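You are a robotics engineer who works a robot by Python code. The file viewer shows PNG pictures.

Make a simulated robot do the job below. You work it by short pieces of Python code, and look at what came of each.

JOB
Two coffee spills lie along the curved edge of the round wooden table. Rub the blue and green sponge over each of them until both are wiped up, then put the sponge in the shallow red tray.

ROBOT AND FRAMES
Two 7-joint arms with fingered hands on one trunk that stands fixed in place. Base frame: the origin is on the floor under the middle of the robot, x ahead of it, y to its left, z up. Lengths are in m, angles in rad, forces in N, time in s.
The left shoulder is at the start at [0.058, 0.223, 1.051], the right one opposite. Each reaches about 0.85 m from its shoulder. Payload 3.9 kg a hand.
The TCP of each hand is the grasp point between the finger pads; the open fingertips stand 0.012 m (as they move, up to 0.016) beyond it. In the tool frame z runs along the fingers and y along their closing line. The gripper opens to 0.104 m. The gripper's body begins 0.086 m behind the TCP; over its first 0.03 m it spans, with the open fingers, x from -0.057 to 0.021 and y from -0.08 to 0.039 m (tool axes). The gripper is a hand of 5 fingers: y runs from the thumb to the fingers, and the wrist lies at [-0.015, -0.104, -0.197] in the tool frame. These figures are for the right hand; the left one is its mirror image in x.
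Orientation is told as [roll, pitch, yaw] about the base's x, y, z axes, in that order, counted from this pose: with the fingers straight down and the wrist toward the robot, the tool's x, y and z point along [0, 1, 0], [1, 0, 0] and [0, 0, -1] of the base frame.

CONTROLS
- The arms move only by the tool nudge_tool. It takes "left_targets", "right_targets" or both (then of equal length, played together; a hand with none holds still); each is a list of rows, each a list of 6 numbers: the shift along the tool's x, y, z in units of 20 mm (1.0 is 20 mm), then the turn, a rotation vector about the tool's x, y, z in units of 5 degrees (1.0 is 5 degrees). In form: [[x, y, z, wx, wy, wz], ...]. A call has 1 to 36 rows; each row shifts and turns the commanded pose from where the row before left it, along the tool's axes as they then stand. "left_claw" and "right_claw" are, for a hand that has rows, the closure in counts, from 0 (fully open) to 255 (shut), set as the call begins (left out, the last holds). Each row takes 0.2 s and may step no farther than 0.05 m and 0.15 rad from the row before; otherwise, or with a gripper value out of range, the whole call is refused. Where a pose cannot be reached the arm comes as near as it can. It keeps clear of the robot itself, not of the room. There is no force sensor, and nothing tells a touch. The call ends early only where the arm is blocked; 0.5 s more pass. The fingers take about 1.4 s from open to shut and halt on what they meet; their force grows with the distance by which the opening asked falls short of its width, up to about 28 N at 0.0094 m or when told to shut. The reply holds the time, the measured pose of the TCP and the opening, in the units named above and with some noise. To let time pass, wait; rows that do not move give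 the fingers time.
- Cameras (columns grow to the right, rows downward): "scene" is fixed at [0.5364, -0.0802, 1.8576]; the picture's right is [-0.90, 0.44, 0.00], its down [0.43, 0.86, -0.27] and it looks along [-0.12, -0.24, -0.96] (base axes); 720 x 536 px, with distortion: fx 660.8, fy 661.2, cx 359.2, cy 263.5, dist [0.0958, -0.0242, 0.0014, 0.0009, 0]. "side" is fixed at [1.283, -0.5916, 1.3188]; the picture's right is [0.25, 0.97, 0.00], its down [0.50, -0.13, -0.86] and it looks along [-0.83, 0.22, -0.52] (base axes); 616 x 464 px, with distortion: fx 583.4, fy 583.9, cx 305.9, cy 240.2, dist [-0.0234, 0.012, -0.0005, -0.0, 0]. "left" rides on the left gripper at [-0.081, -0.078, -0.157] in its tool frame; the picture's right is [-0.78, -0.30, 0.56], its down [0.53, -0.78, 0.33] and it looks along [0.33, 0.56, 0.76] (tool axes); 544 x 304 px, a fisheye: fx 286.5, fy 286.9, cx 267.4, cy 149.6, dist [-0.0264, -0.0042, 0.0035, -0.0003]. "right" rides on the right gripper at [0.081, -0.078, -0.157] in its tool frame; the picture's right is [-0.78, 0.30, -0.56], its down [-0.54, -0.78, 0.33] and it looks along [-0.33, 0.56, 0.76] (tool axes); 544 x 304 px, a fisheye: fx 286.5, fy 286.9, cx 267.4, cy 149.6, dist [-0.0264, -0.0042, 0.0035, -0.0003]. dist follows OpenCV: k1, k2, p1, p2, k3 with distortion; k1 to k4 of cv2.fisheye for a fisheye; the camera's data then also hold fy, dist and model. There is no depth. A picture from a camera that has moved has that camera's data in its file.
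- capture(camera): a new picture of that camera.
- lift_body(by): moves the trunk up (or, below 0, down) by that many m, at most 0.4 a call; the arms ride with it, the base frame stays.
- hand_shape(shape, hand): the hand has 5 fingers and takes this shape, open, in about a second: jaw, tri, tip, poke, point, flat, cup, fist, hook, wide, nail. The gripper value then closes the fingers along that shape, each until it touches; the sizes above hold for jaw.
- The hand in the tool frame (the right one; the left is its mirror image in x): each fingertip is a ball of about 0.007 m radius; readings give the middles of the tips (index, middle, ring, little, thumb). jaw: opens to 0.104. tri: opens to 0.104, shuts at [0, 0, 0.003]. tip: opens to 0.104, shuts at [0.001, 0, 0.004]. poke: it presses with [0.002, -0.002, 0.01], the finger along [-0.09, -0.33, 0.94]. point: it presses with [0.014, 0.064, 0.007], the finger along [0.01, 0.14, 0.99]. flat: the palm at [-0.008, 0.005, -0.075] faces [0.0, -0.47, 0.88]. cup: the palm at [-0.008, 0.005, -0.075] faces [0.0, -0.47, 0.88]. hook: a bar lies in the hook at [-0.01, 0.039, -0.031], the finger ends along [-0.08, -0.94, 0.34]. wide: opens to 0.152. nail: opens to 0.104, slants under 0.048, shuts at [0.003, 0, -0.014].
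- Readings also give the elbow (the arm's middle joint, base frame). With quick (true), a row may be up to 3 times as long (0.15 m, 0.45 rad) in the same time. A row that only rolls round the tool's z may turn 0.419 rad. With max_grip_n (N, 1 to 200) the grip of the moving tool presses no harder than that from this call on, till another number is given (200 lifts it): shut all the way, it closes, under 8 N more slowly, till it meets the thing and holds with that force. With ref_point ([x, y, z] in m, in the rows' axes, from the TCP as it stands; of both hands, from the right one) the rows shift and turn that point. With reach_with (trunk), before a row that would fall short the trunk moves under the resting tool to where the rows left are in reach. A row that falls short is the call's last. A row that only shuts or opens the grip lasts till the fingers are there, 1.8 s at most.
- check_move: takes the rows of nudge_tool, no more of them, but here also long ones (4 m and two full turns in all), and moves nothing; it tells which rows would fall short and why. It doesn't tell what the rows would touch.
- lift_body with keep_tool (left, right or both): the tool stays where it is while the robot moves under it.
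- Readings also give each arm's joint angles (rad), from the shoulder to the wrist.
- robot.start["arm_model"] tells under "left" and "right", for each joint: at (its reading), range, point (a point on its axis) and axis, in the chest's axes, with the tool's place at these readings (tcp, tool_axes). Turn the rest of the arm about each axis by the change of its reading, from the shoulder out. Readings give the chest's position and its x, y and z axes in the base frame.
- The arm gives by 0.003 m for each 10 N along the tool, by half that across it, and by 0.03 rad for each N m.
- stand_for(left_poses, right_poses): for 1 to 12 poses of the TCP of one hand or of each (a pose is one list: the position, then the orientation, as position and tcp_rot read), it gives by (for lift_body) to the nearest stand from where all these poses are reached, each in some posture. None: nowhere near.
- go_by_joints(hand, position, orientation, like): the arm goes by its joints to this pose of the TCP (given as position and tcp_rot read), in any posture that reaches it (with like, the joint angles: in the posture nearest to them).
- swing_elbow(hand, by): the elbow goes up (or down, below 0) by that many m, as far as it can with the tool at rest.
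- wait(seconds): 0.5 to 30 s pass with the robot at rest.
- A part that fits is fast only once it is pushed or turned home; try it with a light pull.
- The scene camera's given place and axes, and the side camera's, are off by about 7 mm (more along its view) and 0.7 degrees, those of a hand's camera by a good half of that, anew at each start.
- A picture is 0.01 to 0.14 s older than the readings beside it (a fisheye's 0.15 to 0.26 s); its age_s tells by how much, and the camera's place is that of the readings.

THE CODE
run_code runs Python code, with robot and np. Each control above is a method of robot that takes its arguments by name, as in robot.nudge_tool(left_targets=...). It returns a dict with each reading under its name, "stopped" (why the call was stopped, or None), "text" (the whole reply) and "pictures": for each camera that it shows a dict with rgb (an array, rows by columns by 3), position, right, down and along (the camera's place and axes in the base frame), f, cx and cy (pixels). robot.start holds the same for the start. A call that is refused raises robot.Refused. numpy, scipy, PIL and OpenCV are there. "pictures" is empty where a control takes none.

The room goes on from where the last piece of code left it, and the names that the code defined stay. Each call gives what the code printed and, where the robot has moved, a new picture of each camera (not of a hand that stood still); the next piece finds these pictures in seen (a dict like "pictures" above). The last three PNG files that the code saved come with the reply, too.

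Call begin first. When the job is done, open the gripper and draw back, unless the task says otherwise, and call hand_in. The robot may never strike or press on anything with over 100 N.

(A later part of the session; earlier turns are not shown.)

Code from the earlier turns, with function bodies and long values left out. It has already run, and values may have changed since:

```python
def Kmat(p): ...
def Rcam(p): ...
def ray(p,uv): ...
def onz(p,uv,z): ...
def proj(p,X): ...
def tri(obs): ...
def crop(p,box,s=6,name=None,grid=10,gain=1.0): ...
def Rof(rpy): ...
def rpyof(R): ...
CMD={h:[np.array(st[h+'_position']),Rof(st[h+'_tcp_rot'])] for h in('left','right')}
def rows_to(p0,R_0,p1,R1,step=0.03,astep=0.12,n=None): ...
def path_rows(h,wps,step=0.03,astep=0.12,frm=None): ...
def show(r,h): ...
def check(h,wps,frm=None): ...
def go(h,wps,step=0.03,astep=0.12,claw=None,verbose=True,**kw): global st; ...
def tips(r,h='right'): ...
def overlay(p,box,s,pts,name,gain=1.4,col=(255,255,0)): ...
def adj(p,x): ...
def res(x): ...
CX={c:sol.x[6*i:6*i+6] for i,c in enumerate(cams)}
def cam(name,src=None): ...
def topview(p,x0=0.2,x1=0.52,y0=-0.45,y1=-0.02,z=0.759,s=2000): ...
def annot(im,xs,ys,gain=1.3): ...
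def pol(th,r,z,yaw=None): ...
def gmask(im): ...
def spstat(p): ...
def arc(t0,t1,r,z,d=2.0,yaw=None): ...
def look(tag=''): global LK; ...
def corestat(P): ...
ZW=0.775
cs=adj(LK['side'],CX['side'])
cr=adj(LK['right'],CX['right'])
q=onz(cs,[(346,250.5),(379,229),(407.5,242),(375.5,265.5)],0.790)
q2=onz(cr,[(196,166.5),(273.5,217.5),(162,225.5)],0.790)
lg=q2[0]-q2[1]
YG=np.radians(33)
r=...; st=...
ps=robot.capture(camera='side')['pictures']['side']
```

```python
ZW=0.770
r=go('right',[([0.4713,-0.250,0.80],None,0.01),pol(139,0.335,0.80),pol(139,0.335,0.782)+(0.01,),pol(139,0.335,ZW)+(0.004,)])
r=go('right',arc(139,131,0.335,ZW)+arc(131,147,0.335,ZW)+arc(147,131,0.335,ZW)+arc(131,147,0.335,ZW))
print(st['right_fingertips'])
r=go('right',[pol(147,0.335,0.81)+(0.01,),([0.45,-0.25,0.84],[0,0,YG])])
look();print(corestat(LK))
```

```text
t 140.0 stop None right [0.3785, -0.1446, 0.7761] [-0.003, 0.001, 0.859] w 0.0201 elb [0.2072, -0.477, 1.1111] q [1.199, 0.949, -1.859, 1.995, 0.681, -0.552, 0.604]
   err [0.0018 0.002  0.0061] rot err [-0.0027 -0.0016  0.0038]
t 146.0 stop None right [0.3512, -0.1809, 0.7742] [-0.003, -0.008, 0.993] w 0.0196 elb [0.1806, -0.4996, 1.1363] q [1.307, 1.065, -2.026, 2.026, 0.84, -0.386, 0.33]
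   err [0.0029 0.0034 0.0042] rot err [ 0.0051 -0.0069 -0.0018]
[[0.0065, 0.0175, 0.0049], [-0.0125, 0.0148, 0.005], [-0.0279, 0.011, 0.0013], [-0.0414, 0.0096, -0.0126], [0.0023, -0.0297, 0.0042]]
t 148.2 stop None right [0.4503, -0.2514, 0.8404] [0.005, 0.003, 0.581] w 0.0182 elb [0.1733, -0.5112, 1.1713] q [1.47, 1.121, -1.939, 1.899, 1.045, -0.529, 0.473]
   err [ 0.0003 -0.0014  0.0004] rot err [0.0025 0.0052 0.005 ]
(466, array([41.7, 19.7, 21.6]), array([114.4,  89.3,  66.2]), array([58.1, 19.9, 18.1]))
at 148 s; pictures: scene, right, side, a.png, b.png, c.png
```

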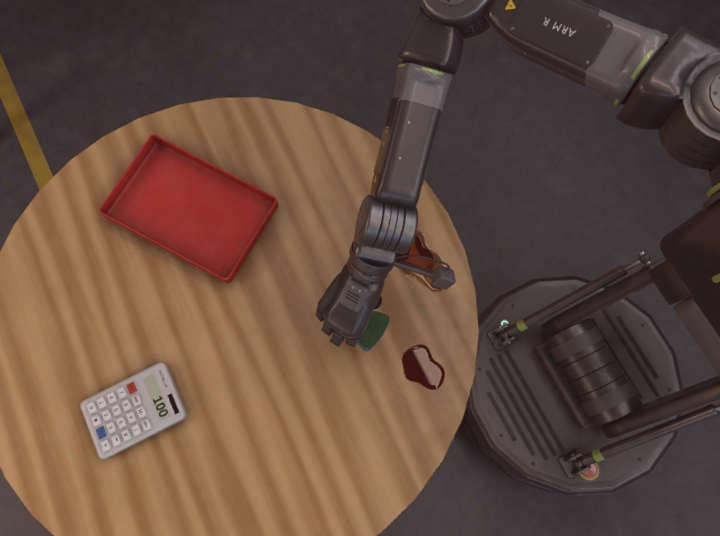

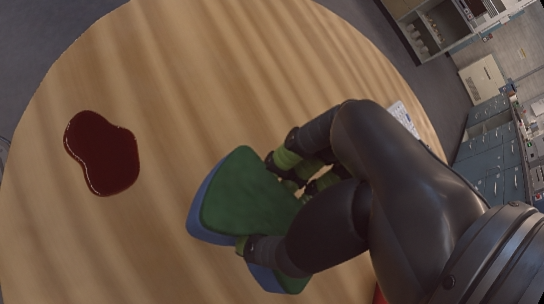

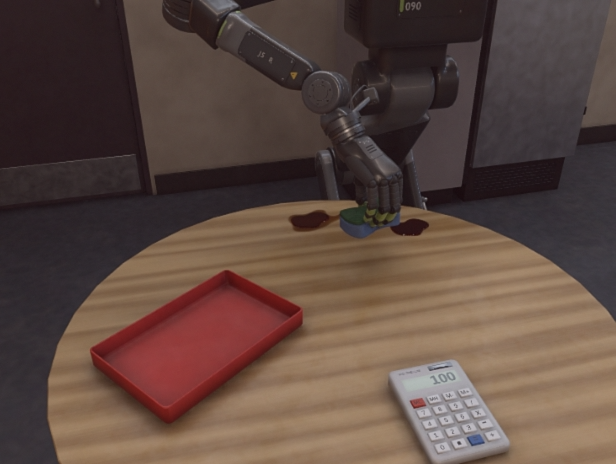

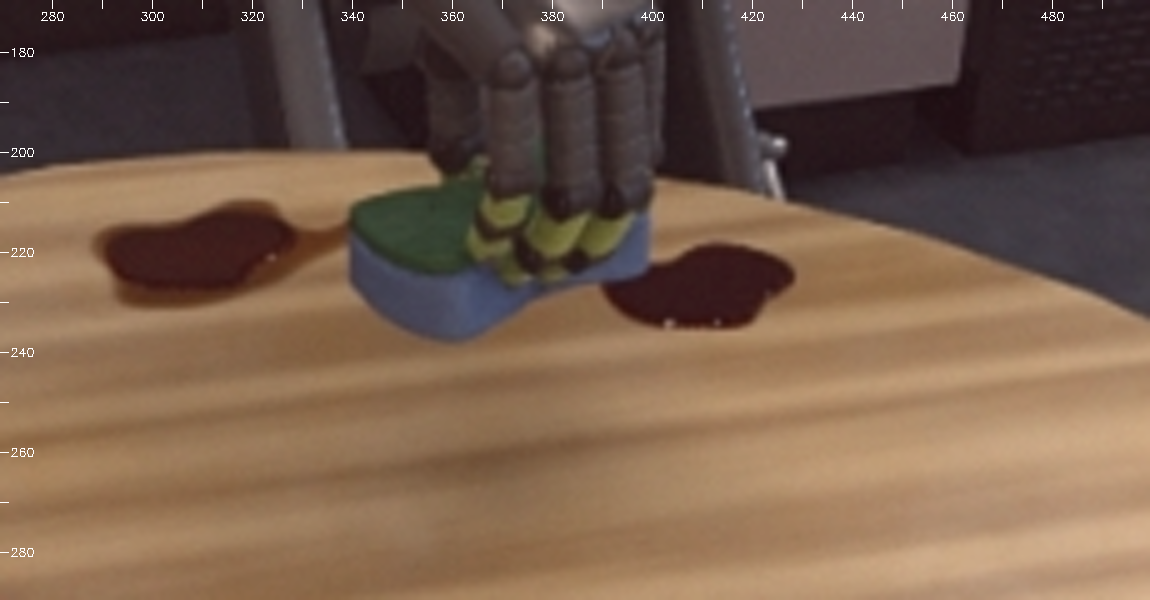

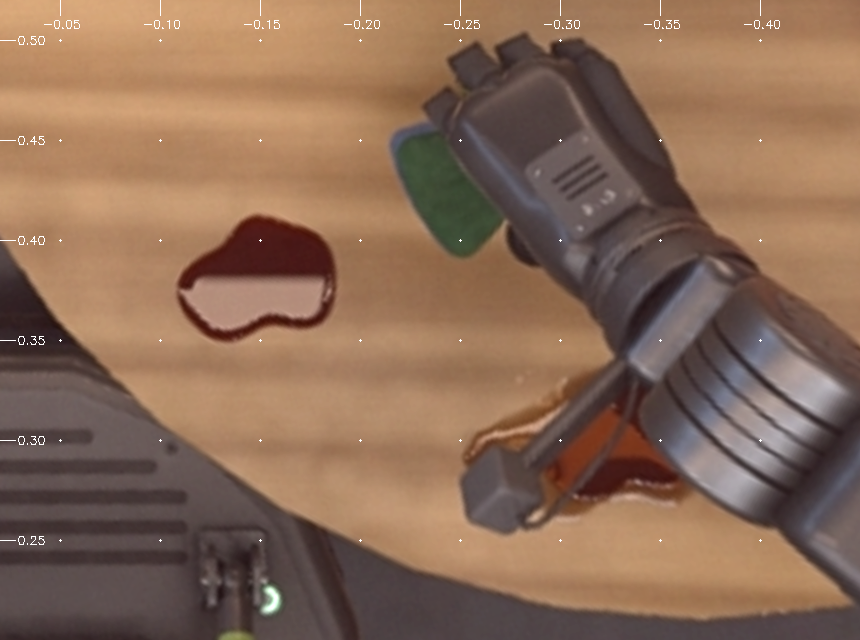

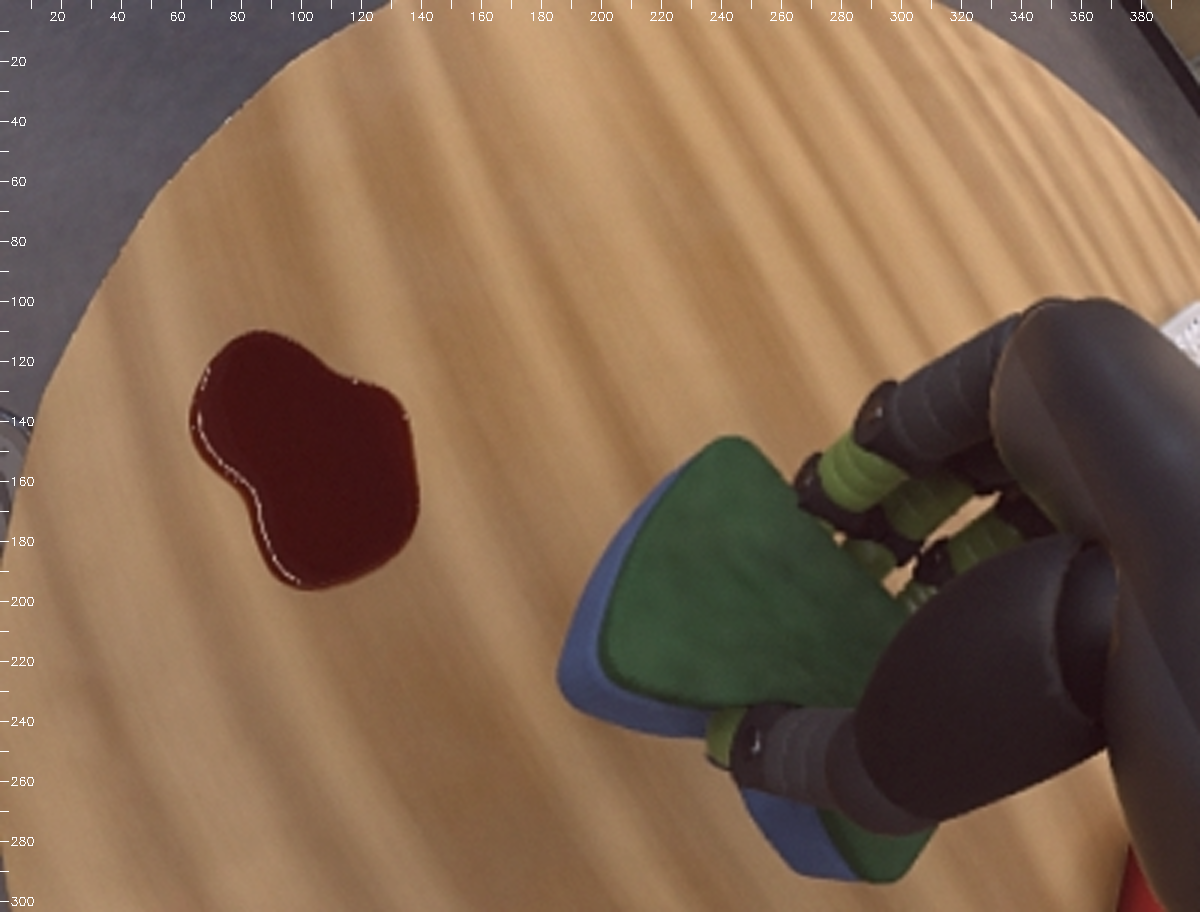

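```python
ZW=0.774
def yw(th): return min(th-90,65)
def arc2(t0,t1,r,z,d=2.0):
    n=max(1,int(np.ceil(abs(t1-t0)/d)));return [pol(t,r,z,yw(t)) for t in np.linspace(t0,t1,n+1)[1:]]
check('right',[pol(152,0.335,0.80,62),pol(152,0.335,ZW,62),pol(170,0.335,ZW,75),pol(188,0.335,ZW,80),pol(188,0.335,0.82,80)])
def yw(th): return float(np.interp(th,[100,152,170,190],[10,62,75,80]))
r=go('right',[pol(152,0.335,0.80,62),pol(152,0.335,0.782,62)+(0.01,),pol(152,0.335,ZW,62)+(0.004,)])
r=go('right',arc2(152,188,0.335,ZW))
look()
```

```text
every row is in reach
right fingertips at the last pose, as now bent (base frame): [[0.295, -0.397, 0.816], [0.313, -0.402, 0.815], [0.328, -0.409, 0.82], [0.341, -0.413, 0.833], [0.291, -0.444, 0.817]]
t 150.2 stop None right [0.3345, -0.2102, 0.7777] [-0.004, -0.001, 1.081] w 0.0191 elb [0.1665, -0.5125, 1.1566] q [1.421, 1.14, -2.154, 2.04, 1.103, -0.318, -0.01]
   err [ 0.0011 -0.0005  0.0037] rot err [-0.001  -0.004  -0.0011]
t 154.2 stop None right [0.2965, -0.41, 0.7775] [-0.005, -0.008, 1.386] w 0.0191 elb [0.0645, -0.547, 1.1696] q [1.29, 1.475, -1.972, 1.644, 2.36, -0.803, -1.794]
   err [-0.0006  0.0044  0.0035] rot err [ 0.0069 -0.0064 -0.0016]
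at 154 s; pictures: scene, right, side, a.png, b.png, c.png
```

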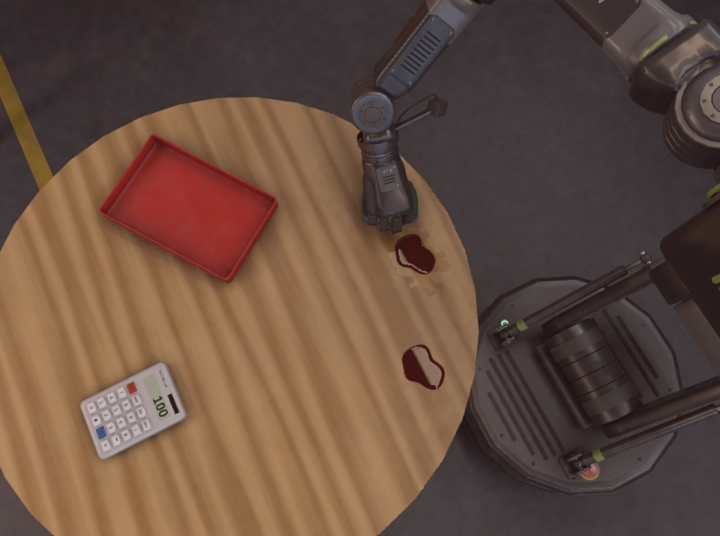

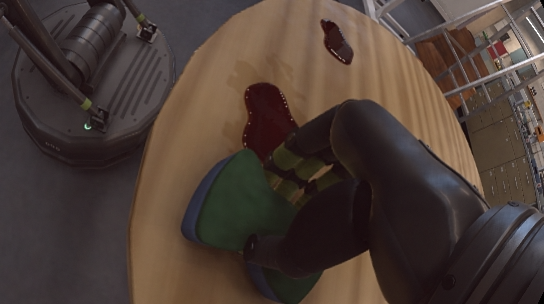

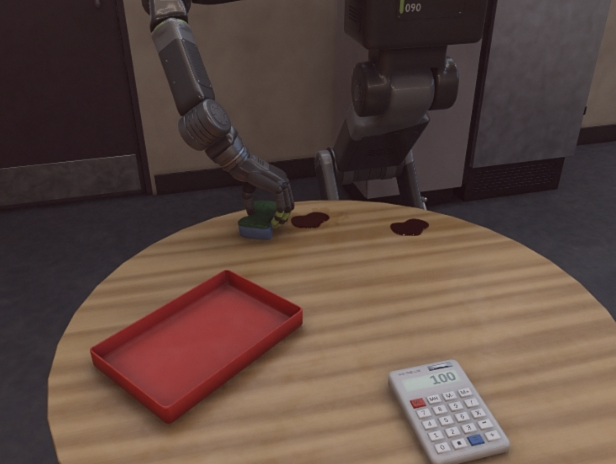

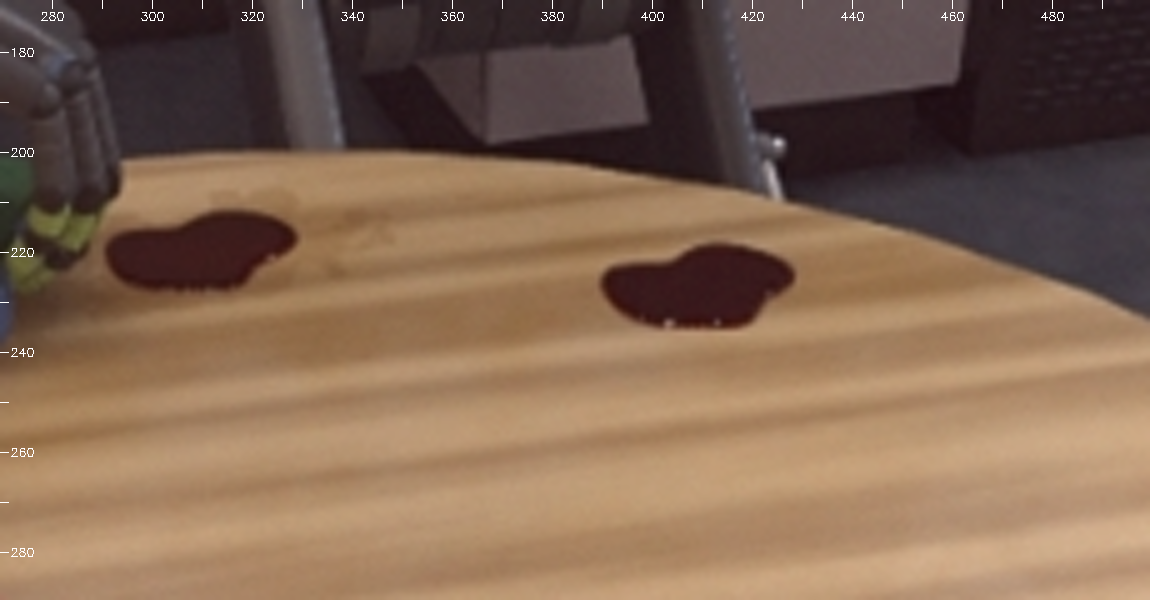

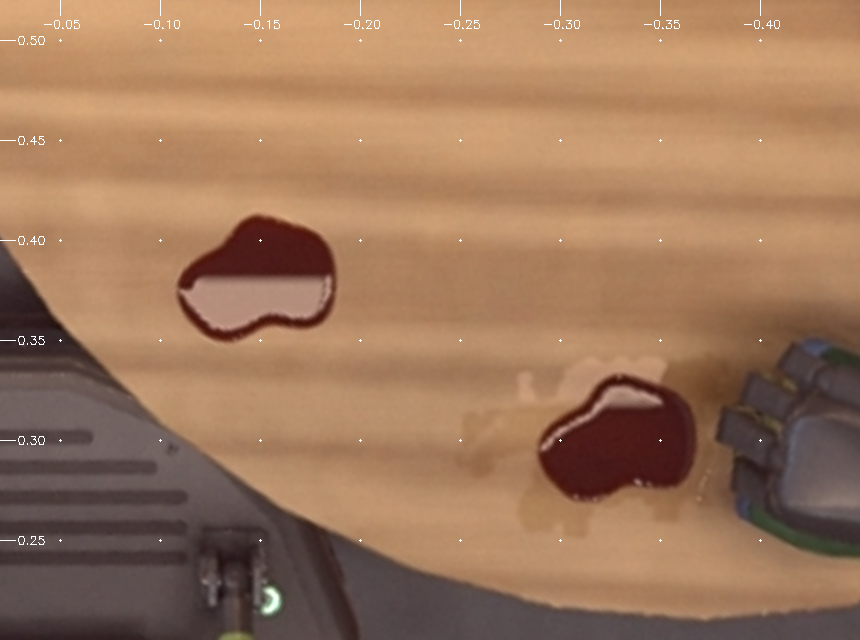

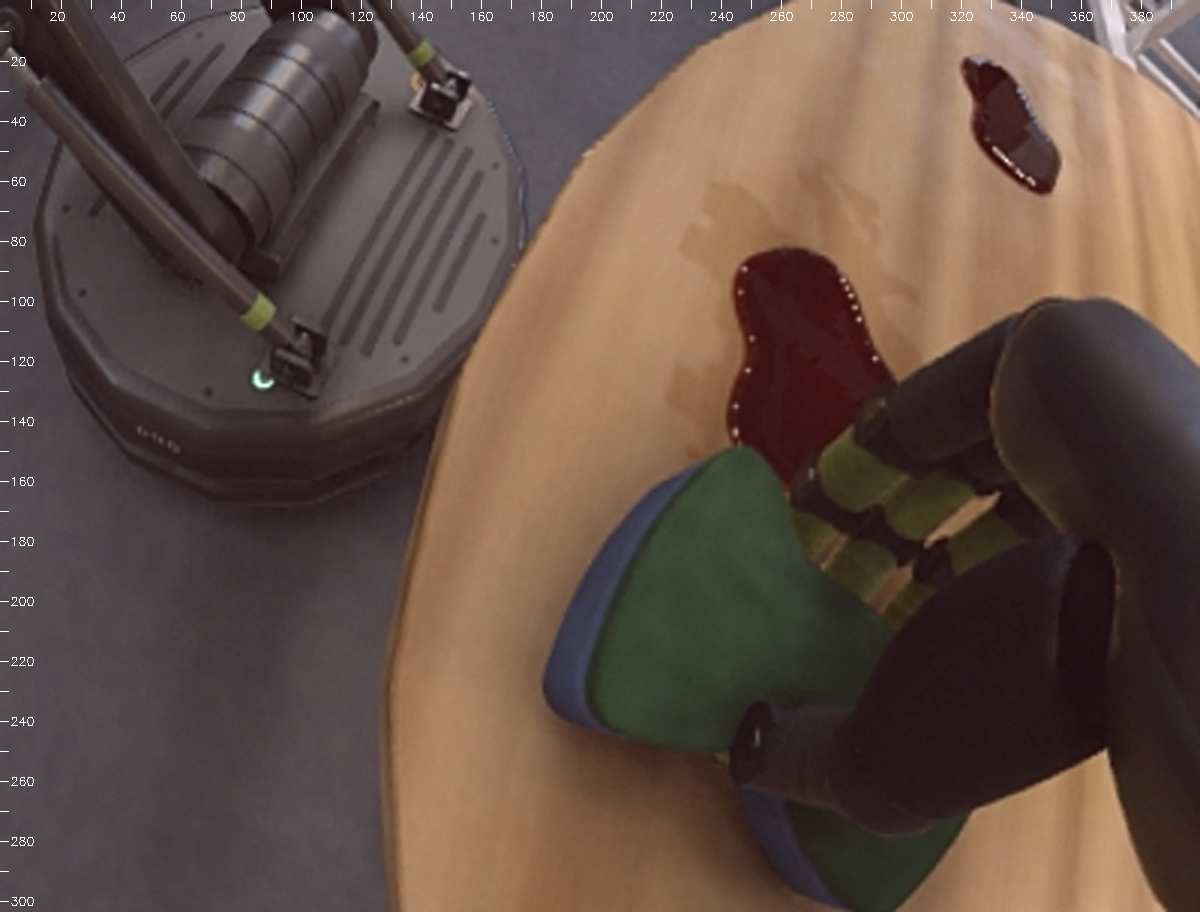

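```python
C1=np.array([0.301,-0.329]);C2=np.array([0.381,-0.149])
def at(c,z,yaw,d=(0,0)):
    R=Rof([0,0,np.radians(yaw)]);return (np.array([c[0]+d[0],c[1]+d[1],z])+0.003*R[:,0]+0.007*R[:,1],R)
def circ(c,z,yaw,rad,n=12,turns=1):
    return [at(c,z,yaw,(rad*np.cos(a),rad*np.sin(a))) for a in np.linspace(0,2*np.pi*turns,n*turns+1)]
r=go('right',arc2(188,173,0.335,0.776))
r=robot.wait(seconds=15);st=r
r=go('right',circ(C1,0.775,76,0.018,n=24,turns=2))
print(st['right_fingertips'])
r=go('right',[at(C1,0.775,76),at(C1,0.81,76)+(0.01,),([0.33,-0.44,0.83],[0,0,np.radians(70)])])
look()
```

```text
t 156.1 stop None right [0.2963, -0.3289, 0.7783] [-0.004, 0.009, 1.322] w 0.0196 elb [0.0789, -0.5443, 1.1689] q [1.36, 1.421, -2.059, 1.888, 2.098, -0.565, -1.388]
   err [-0.0001 -0.0021  0.0023] rot err [-0.0097 -0.0017 -0.0001]
t 181.8 stop None right [0.3181, -0.3238, 0.777] [0.002, 0.006, 1.32] w 0.0198 elb [0.0984, -0.5382, 1.1626] q [1.323, 1.36, -2.004, 1.827, 2.121, -0.583, -1.375]
   err [ 0.0003 -0.0023  0.002 ] rot err [-0.0053  0.0034 -0.0065]
[[0.0055, 0.016, 0.0055], [-0.0113, 0.0139, 0.0054], [-0.0286, 0.0105, 0.0014], [-0.0417, 0.0094, -0.0117], [0.0049, -0.0329, 0.0045]]
t 184.4 stop None right [0.3293, -0.4403, 0.8303] [0.001, 0.0, 1.224] w 0.0194 elb [0.0489, -0.5496, 1.1833] q [1.354, 1.532, -1.859, 1.623, 2.299, -0.894, -1.573]
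   err [-0.0007 -0.0003  0.0003] rot err [0.0003 0.0009 0.0023]
at 184 s; pictures: scene, right, side, a.png, b.png, c.png
```

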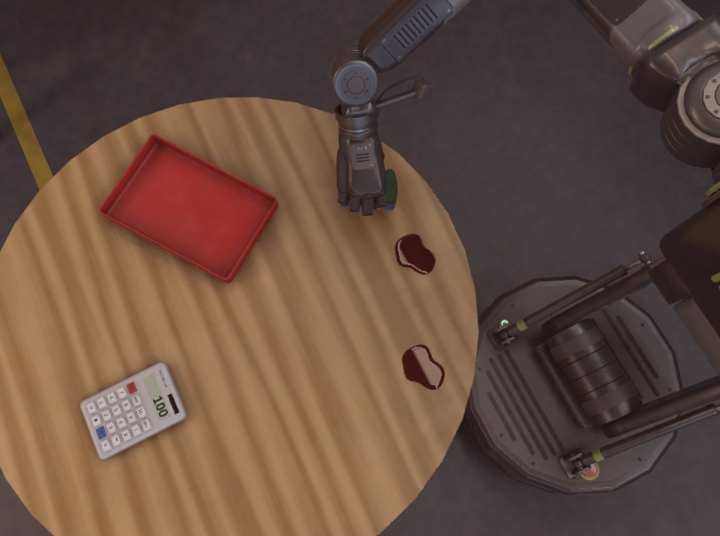

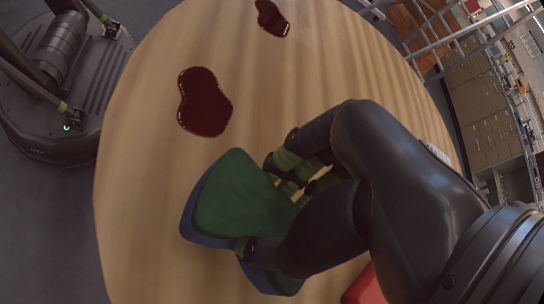

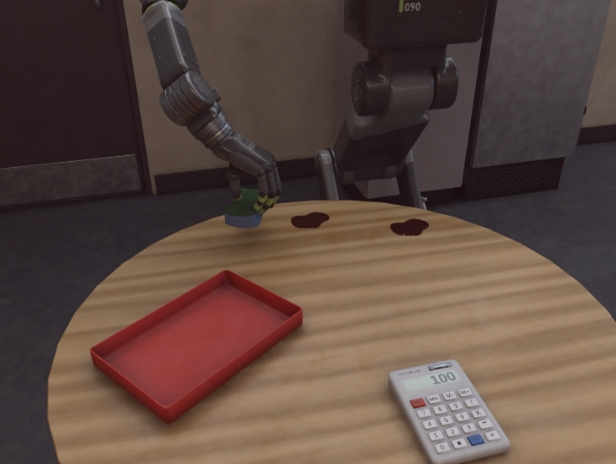

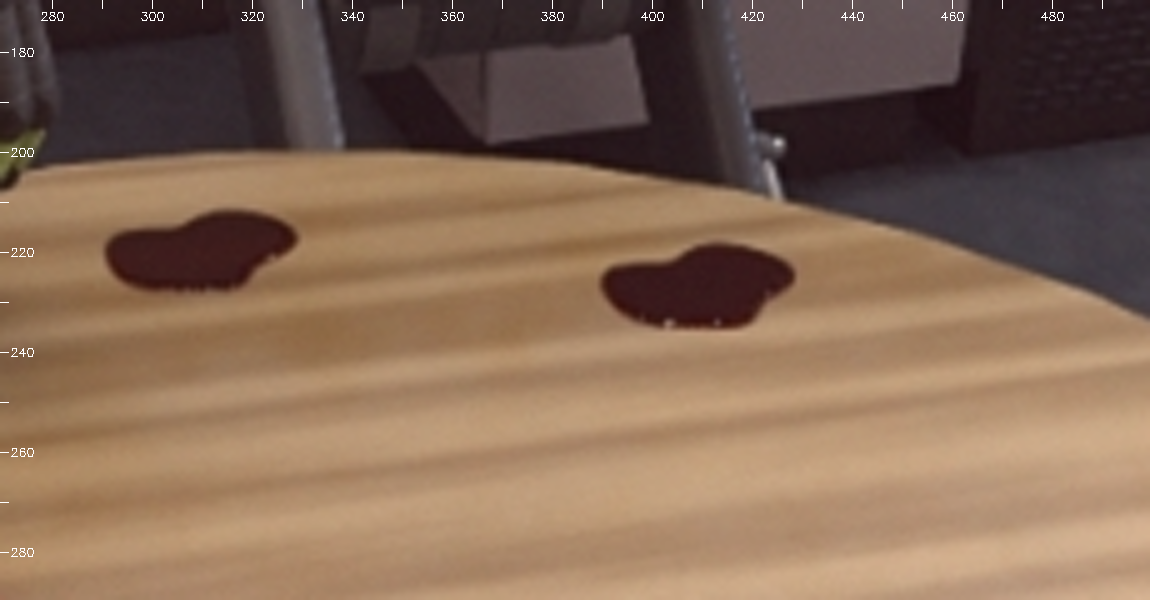

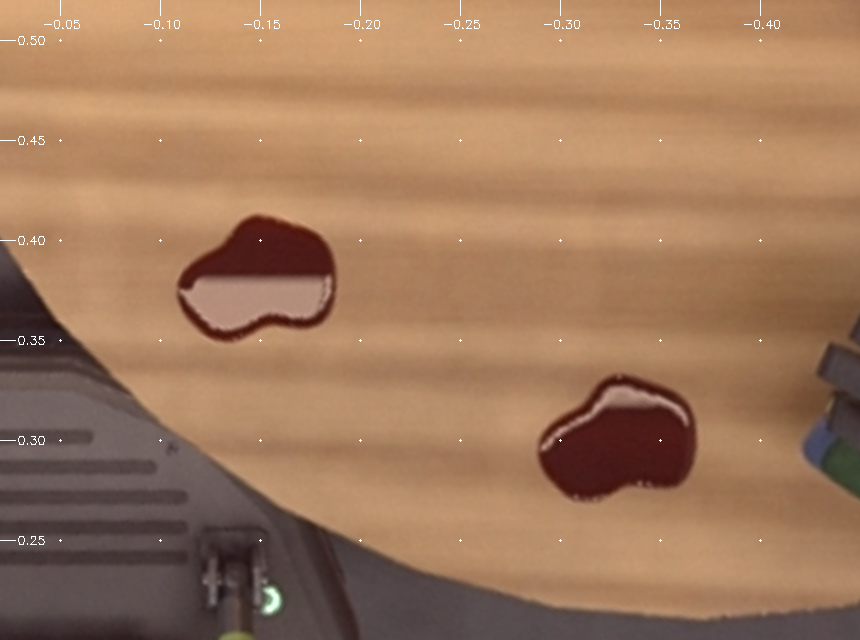

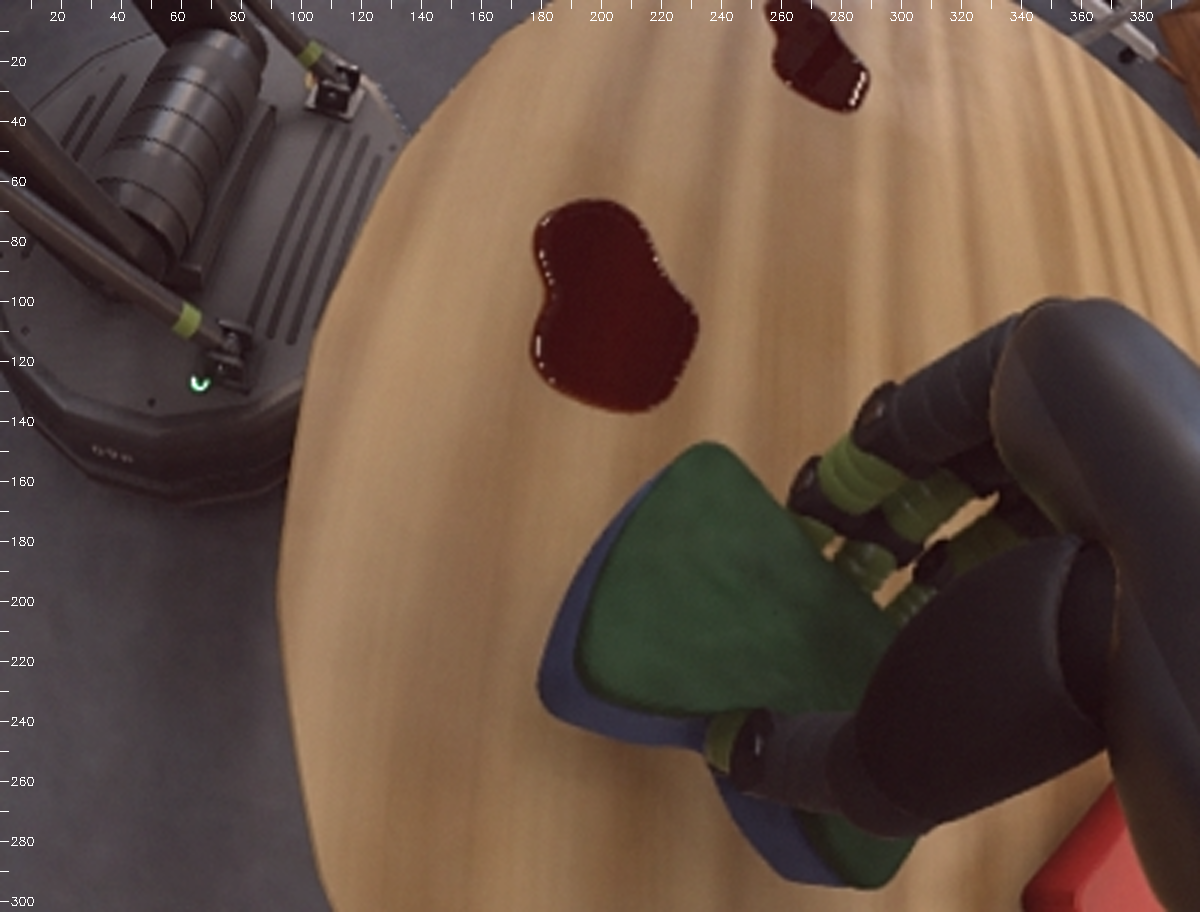

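```python
ZW=0.772
r=go('right',[pol(182,0.293,0.80,78),pol(182,0.293,0.782,78)+(0.01,),pol(182,0.293,ZW,78)+(0.004,)])
w=[]
for rr in(0.293,0.300,0.308,0.293):
    w+=arc2(182,163,rr,ZW,d=4)+arc2(163,182,rr,ZW,d=4)
r=go('right',w)
print(st['right_fingertips'])
r=go('right',[pol(182,0.293,0.81,78)+(0.01,),([0.33,-0.44,0.83],[0,0,np.radians(70)])])
look()
```

```text
t 186.3 stop None right [0.3367, -0.3777, 0.7782] [-0.007, 0.003, 1.36] w 0.0193 elb [0.0935, -0.5408, 1.1589] q [1.232, 1.365, -1.868, 1.632, 2.281, -0.754, -1.625]
   err [0.0007 0.0002 0.0062] rot err [-0.0044 -0.0062 -0.0013]
t 195.3 stop None right [0.3357, -0.3763, 0.7768] [-0.005, -0.006, 1.361] w 0.0197 elb [0.0951, -0.5389, 1.1588] q [1.262, 1.365, -1.902, 1.634, 2.307, -0.75, -1.642]
   err [-0.0003  0.0016  0.0048] rot err [ 0.0048 -0.0061 -0.0004]
[[0.0059, 0.0164, 0.0047], [-0.0116, 0.0145, 0.005], [-0.0279, 0.0107, 0.0014], [-0.0417, 0.0094, -0.0117], [0.0019, -0.0296, 0.0041]]
t 197.2 stop None right [0.3283, -0.4416, 0.8315] [0.003, -0.004, 1.222] w 0.0183 elb [0.045, -0.5528, 1.1794] q [1.319, 1.538, -1.819, 1.625, 2.3, -0.897, -1.573]
   err [-0.0017 -0.0016  0.0015] rot err [0.0048 0.0015 0.0003]
at 197 s; pictures: scene, side, a.png, b.png, c.png
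```

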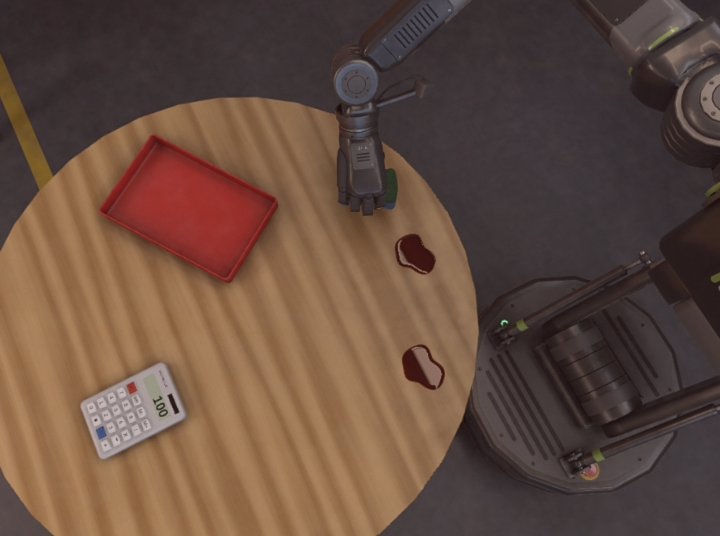

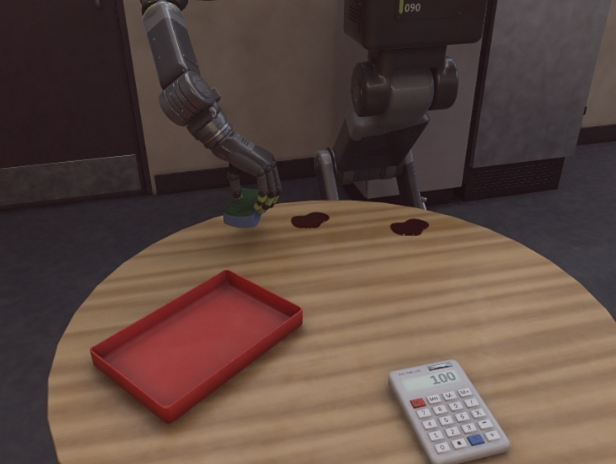

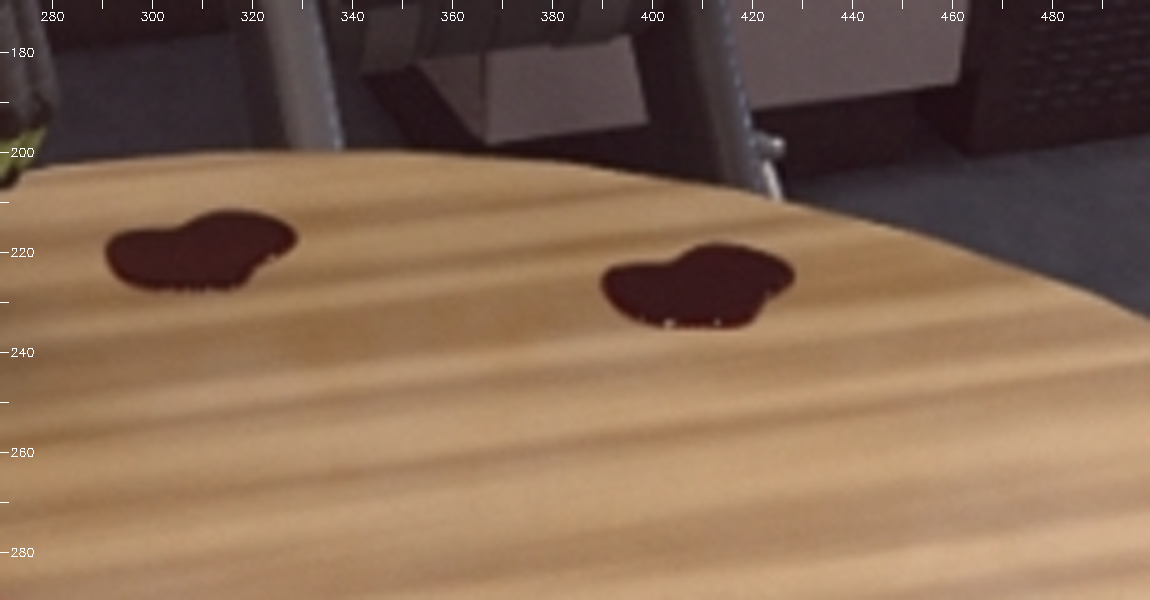

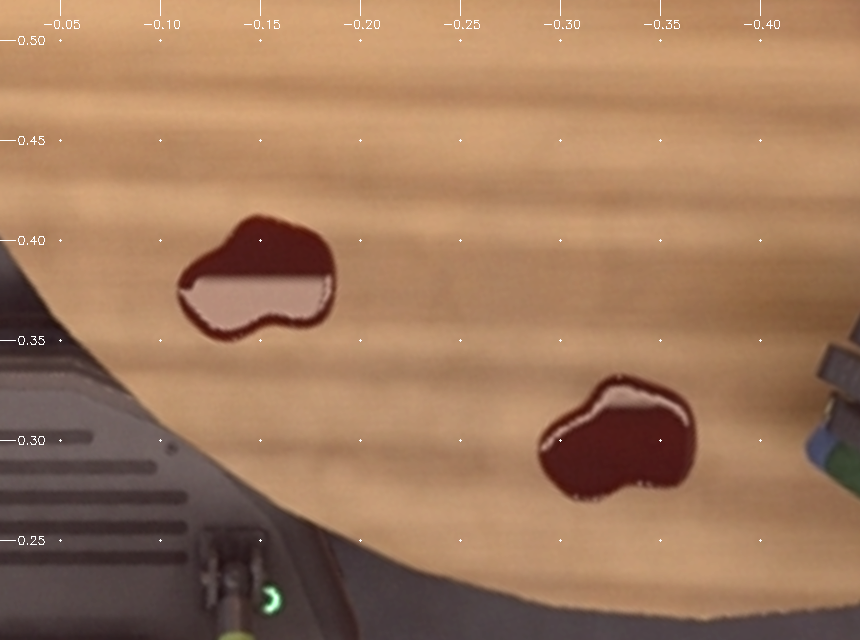

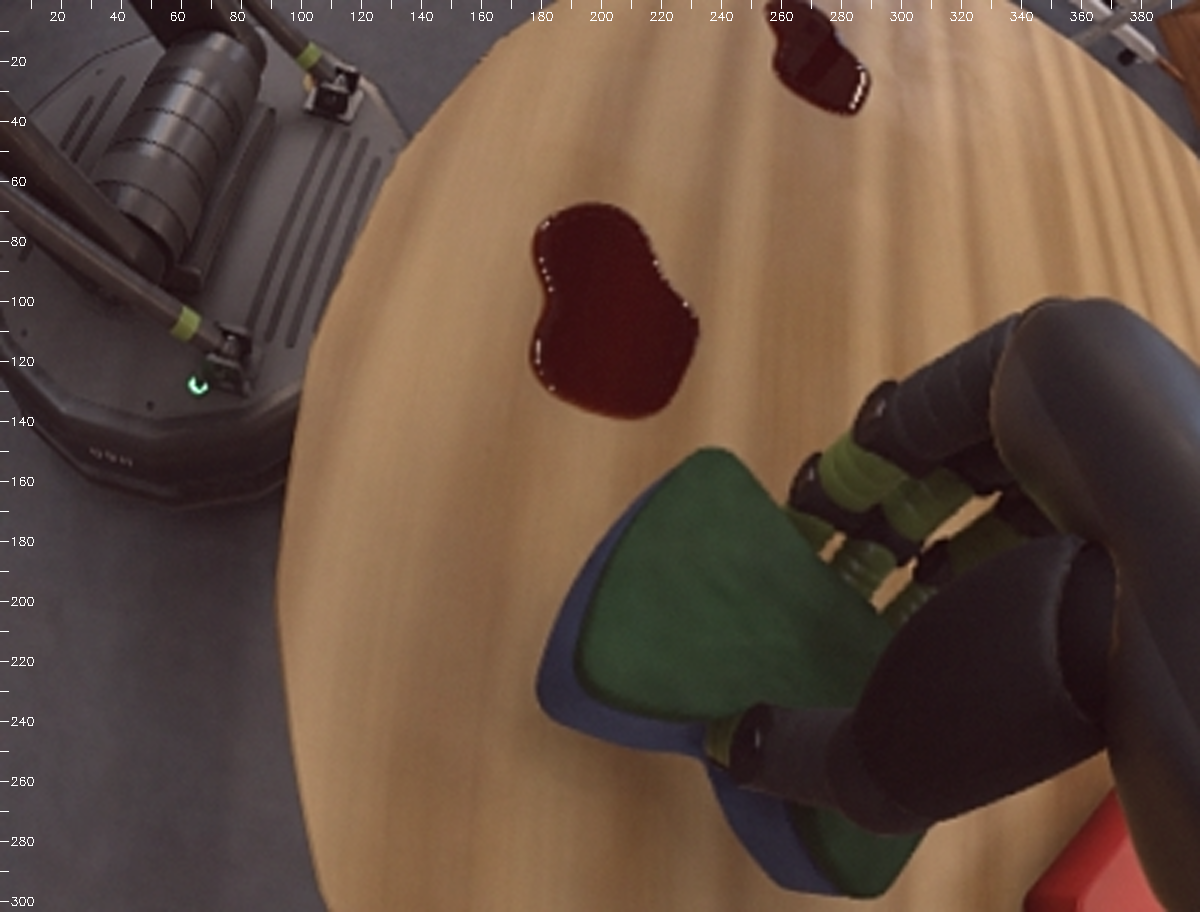

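```python
def corestat2(P):
    im=P['side']['rgb'].astype(float);out=[]
    for (x0,y0,x1,y1) in((284,205,336,233),(384,212,440,242)):
        a=im[y0:y1,x0:x1];m=(a[...,1]<55)&(a[...,0]>a[...,1]*1.3);out+=[int(m.sum()),a[m].mean(0).round(1) if m.any() else None]
    return out
print(corestat2(LK))
ZW=0.773
for k,radii in enumerate([(0.335,0.335,0.320,0.350),(0.305,0.360,0.342,0.328)]):
    r=go('right',[pol(186,radii[0],0.80,79),pol(186,radii[0],0.782,79)+(0.01,),pol(186,radii[0],ZW,79)+(0.004,)],verbose=False)
    for rr in radii:
        r=go('right',[pol(186,rr,ZW,79)+(0.012,)]+arc2(186,124,rr,ZW,d=4.5)+arc2(124,186,rr,ZW,d=4.5))
        if r['stopped']: break
    if r['stopped']: break
    print(st['right_fingertips'])
    r=go('right',[pol(186,rr,0.81,79)+(0.01,),([0.33,-0.44,0.83],[0,0,np.radians(70)])],verbose=False)
    look();print(corestat2(LK))
```

```text
[442, array([48.7, 23.8, 20.8]), 470, array([47.3, 22.1, 20.9])]
t 205.2 stop None right [0.2943, -0.4, 0.7782] [-0.004, -0.007, 1.382] w 0.0193 elb [0.0601, -0.5468, 1.171] q [1.168, 1.47, -1.855, 1.67, 2.33, -0.775, -1.759]
   err [-0.0014  0.0028  0.0052] rot err [ 0.0061 -0.0053  0.0032]
t 211.4 stop None right [0.2954, -0.3996, 0.7778] [-0.006, -0.002, 1.38] w 0.0193 elb [0.0618, -0.5437, 1.1712] q [1.194, 1.471, -1.874, 1.682, 2.313, -0.77, -1.738]
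   err [-0.0003  0.0032  0.0048] rot err [ 0.0008 -0.0063  0.0012]
t 217.8 stop None right [0.3105, -0.3999, 0.7786] [-0.004, -0.004, 1.38] w 0.0193 elb [0.0744, -0.5444, 1.1643] q [1.155, 1.431, -1.82, 1.632, 2.32, -0.792, -1.731]
   err [-0.0001  0.0013  0.0056] rot err [ 0.0032 -0.0047  0.0012]
t 224.5 stop None right [0.2813, -0.4022, 0.7787] [-0.005, -0.007, 1.38] w 0.0193 elb [0.0498, -0.5491, 1.1711] q [1.234, 1.513, -1.929, 1.716, 2.321, -0.764, -1.763]
   err [0.0005 0.0022 0.0057] rot err [ 0.0059 -0.0062  0.0012]
[[0.0059, 0.0179, 0.005], [-0.0123, 0.0147, 0.0053], [-0.0279, 0.0107, 0.0014], [-0.0417, 0.0094, -0.0117], [0.0018, -0.0291, 0.003]]
[441, array([48.9, 23.7, 20.8]), 468, array([47. , 21.9, 20.8])]
t 234.3 stop None right [0.3267, -0.3976, 0.7792] [-0.007, -0.004, 1.381] w 0.0189 elb [0.0855, -0.5435, 1.1639] q [1.192, 1.396, -1.836, 1.597, 2.325, -0.805, -1.719]
   err [0.0012 0.0021 0.0062] rot err [ 0.0026 -0.0076  0.0022]
t 241.3 stop None right [0.2729, -0.4025, 0.7794] [-0.004, -0.002, 1.383] w 0.0193 elb [0.0435, -0.5498, 1.1779] q [1.199, 1.524, -1.916, 1.728, 2.32, -0.75, -1.777]
   err [0.0021 0.0029 0.0064] rot err [ 0.0012 -0.0043  0.0042]
t 247.8 stop None right [0.2898, -0.4012, 0.779] [-0.009, -0.009, 1.381] w 0.0193 elb [0.0528, -0.5469, 1.1725] q [1.23, 1.492, -1.918, 1.695, 2.33, -0.77, -1.761]
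   err [0.0011 0.0023 0.006 ] rot err [ 0.0071 -0.0105  0.0021]
t 254.2 stop None right [0.3048, -0.4009, 0.7785] [-0.003, -0.005, 1.381] w 0.0193 elb [0.0663, -0.546, 1.1677] q [1.234, 1.457, -1.897, 1.663, 2.323, -0.789, -1.733]
   err [0.0021 0.0012 0.0055] rot err [ 0.0043 -0.0039  0.0022]
[[0.0059, 0.0179, 0.005], [-0.0117, 0.0159, 0.0048], [-0.0281, 0.0115, 0.0013], [-0.0419, 0.0096, -0.0118], [0.0025, -0.0281, 0.0041]]
[443, array([48.7, 23.7, 20.9]), 468, array([47.2, 22. , 20.9])]
at 256 s; pictures: scene, side, a.png, b.png, c.png
```

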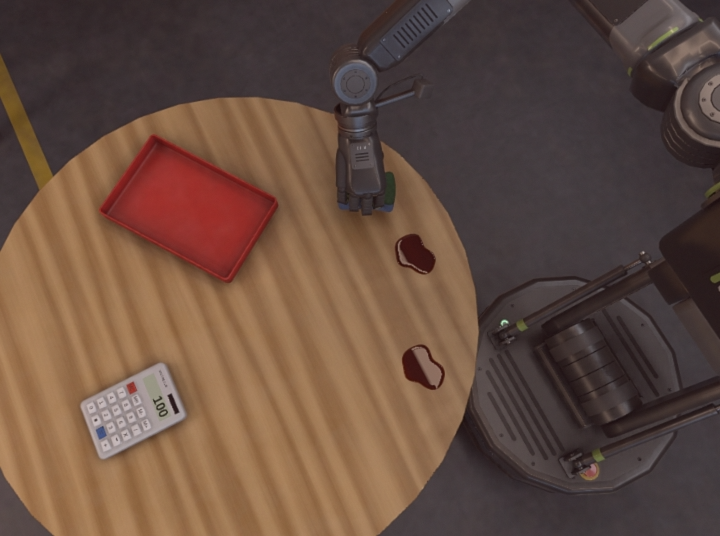

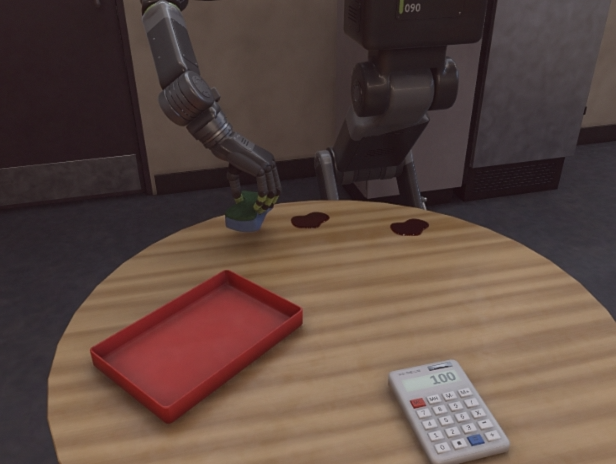

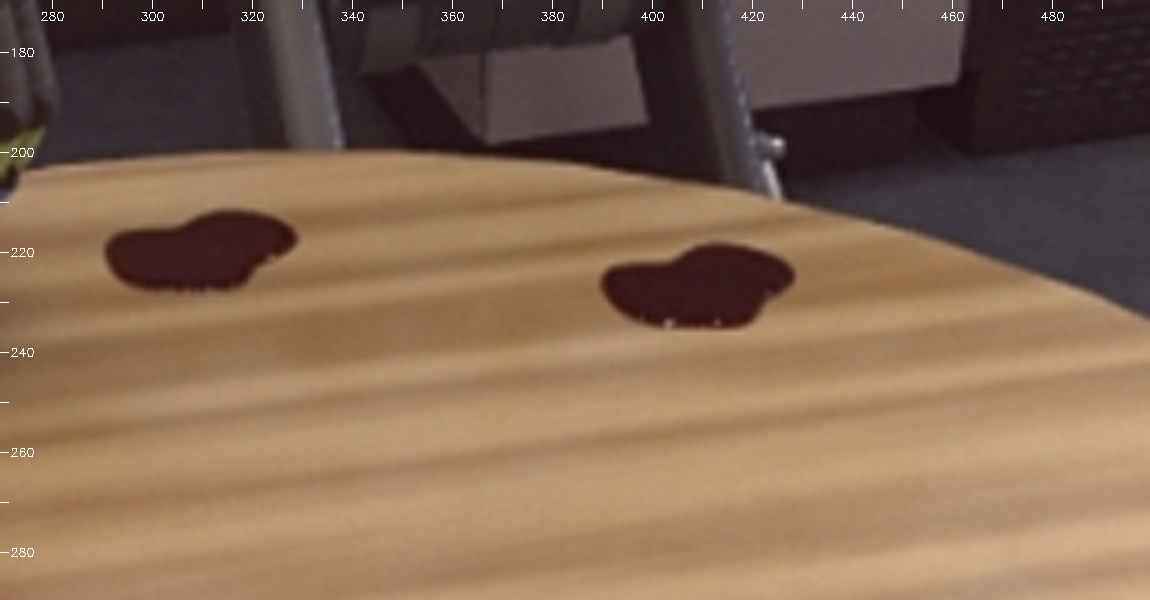

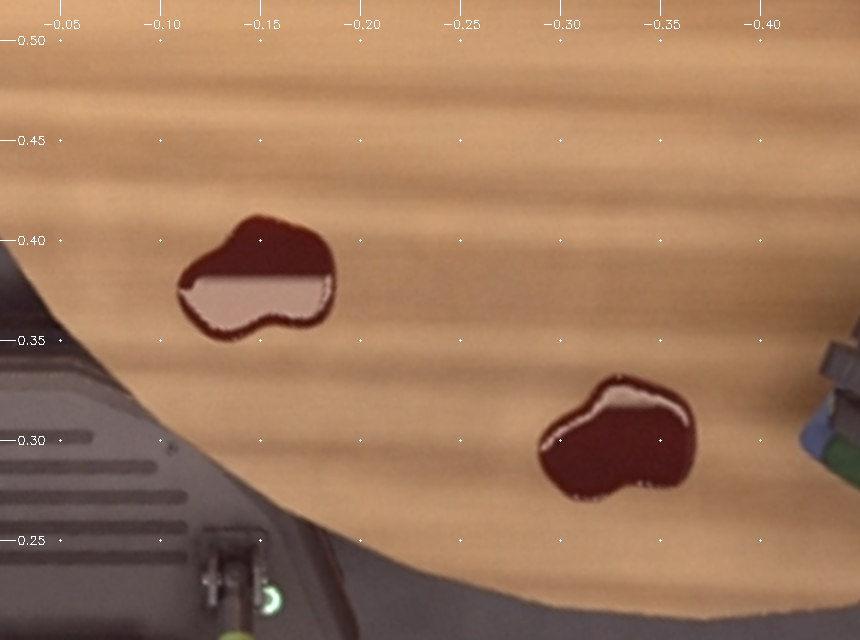

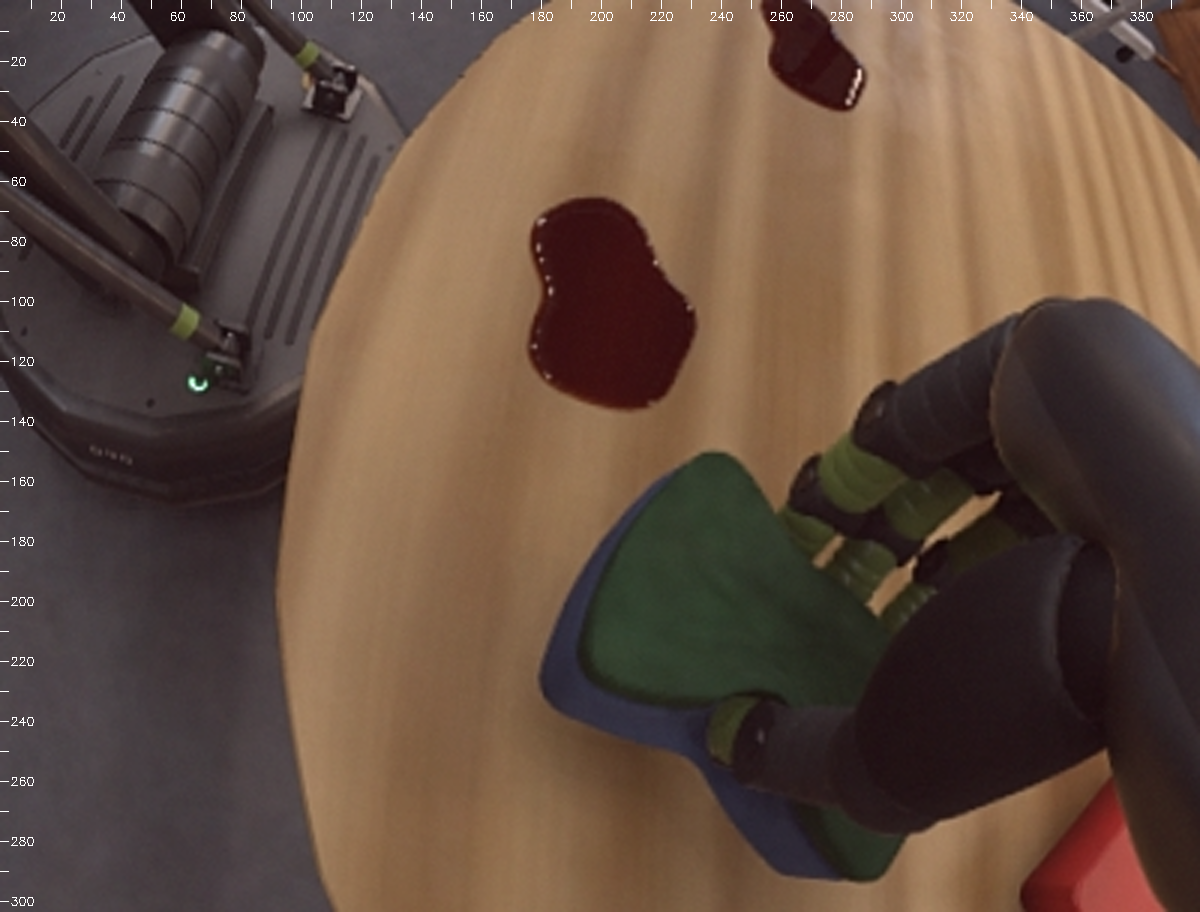

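```python
r=go('right',[([0.36,-0.30,0.82],[0,0,np.radians(60)]),at(C2,0.82,45),at(C2,0.783,45)+(0.008,)])
r=robot.nudge_tool(right_targets=[[0]*6]*2,right_claw=30);st=r
r=robot.wait(seconds=1.5);st=r
r=go('right',[(CMD['right'][0]+[0,0,0.07],None)],step=0.015)
r=robot.wait(seconds=20);st=r
look()
crop(LK['side'],(360,180,460,260),10,'a.png',gain=1.4);
```

```text
t 259.4 stop None right [0.3855, -0.1421, 0.7878] [-0.002, 0.0, 0.788] w 0.0185 elb [0.2034, -0.4802, 1.1073] q [1.171, 0.948, -1.791, 2.018, 0.651, -0.63, 0.679]
   err [ 0.0017 -0.0002  0.0048] rot err [-0.0014 -0.0014  0.0026]
t 263.7 stop None right [0.384, -0.1422, 0.8553] [-0.001, 0.002, 0.788] w 0.0921 elb [0.1995, -0.4893, 1.1423] q [1.346, 1.012, -1.787, 2.159, 0.829, -0.733, 0.635]
   err [ 0.0002 -0.0003  0.0023] rot err [-0.0021  0.0007  0.0026]
at 284 s; pictures: scene, right, side, b.png, c.png, a.png
```

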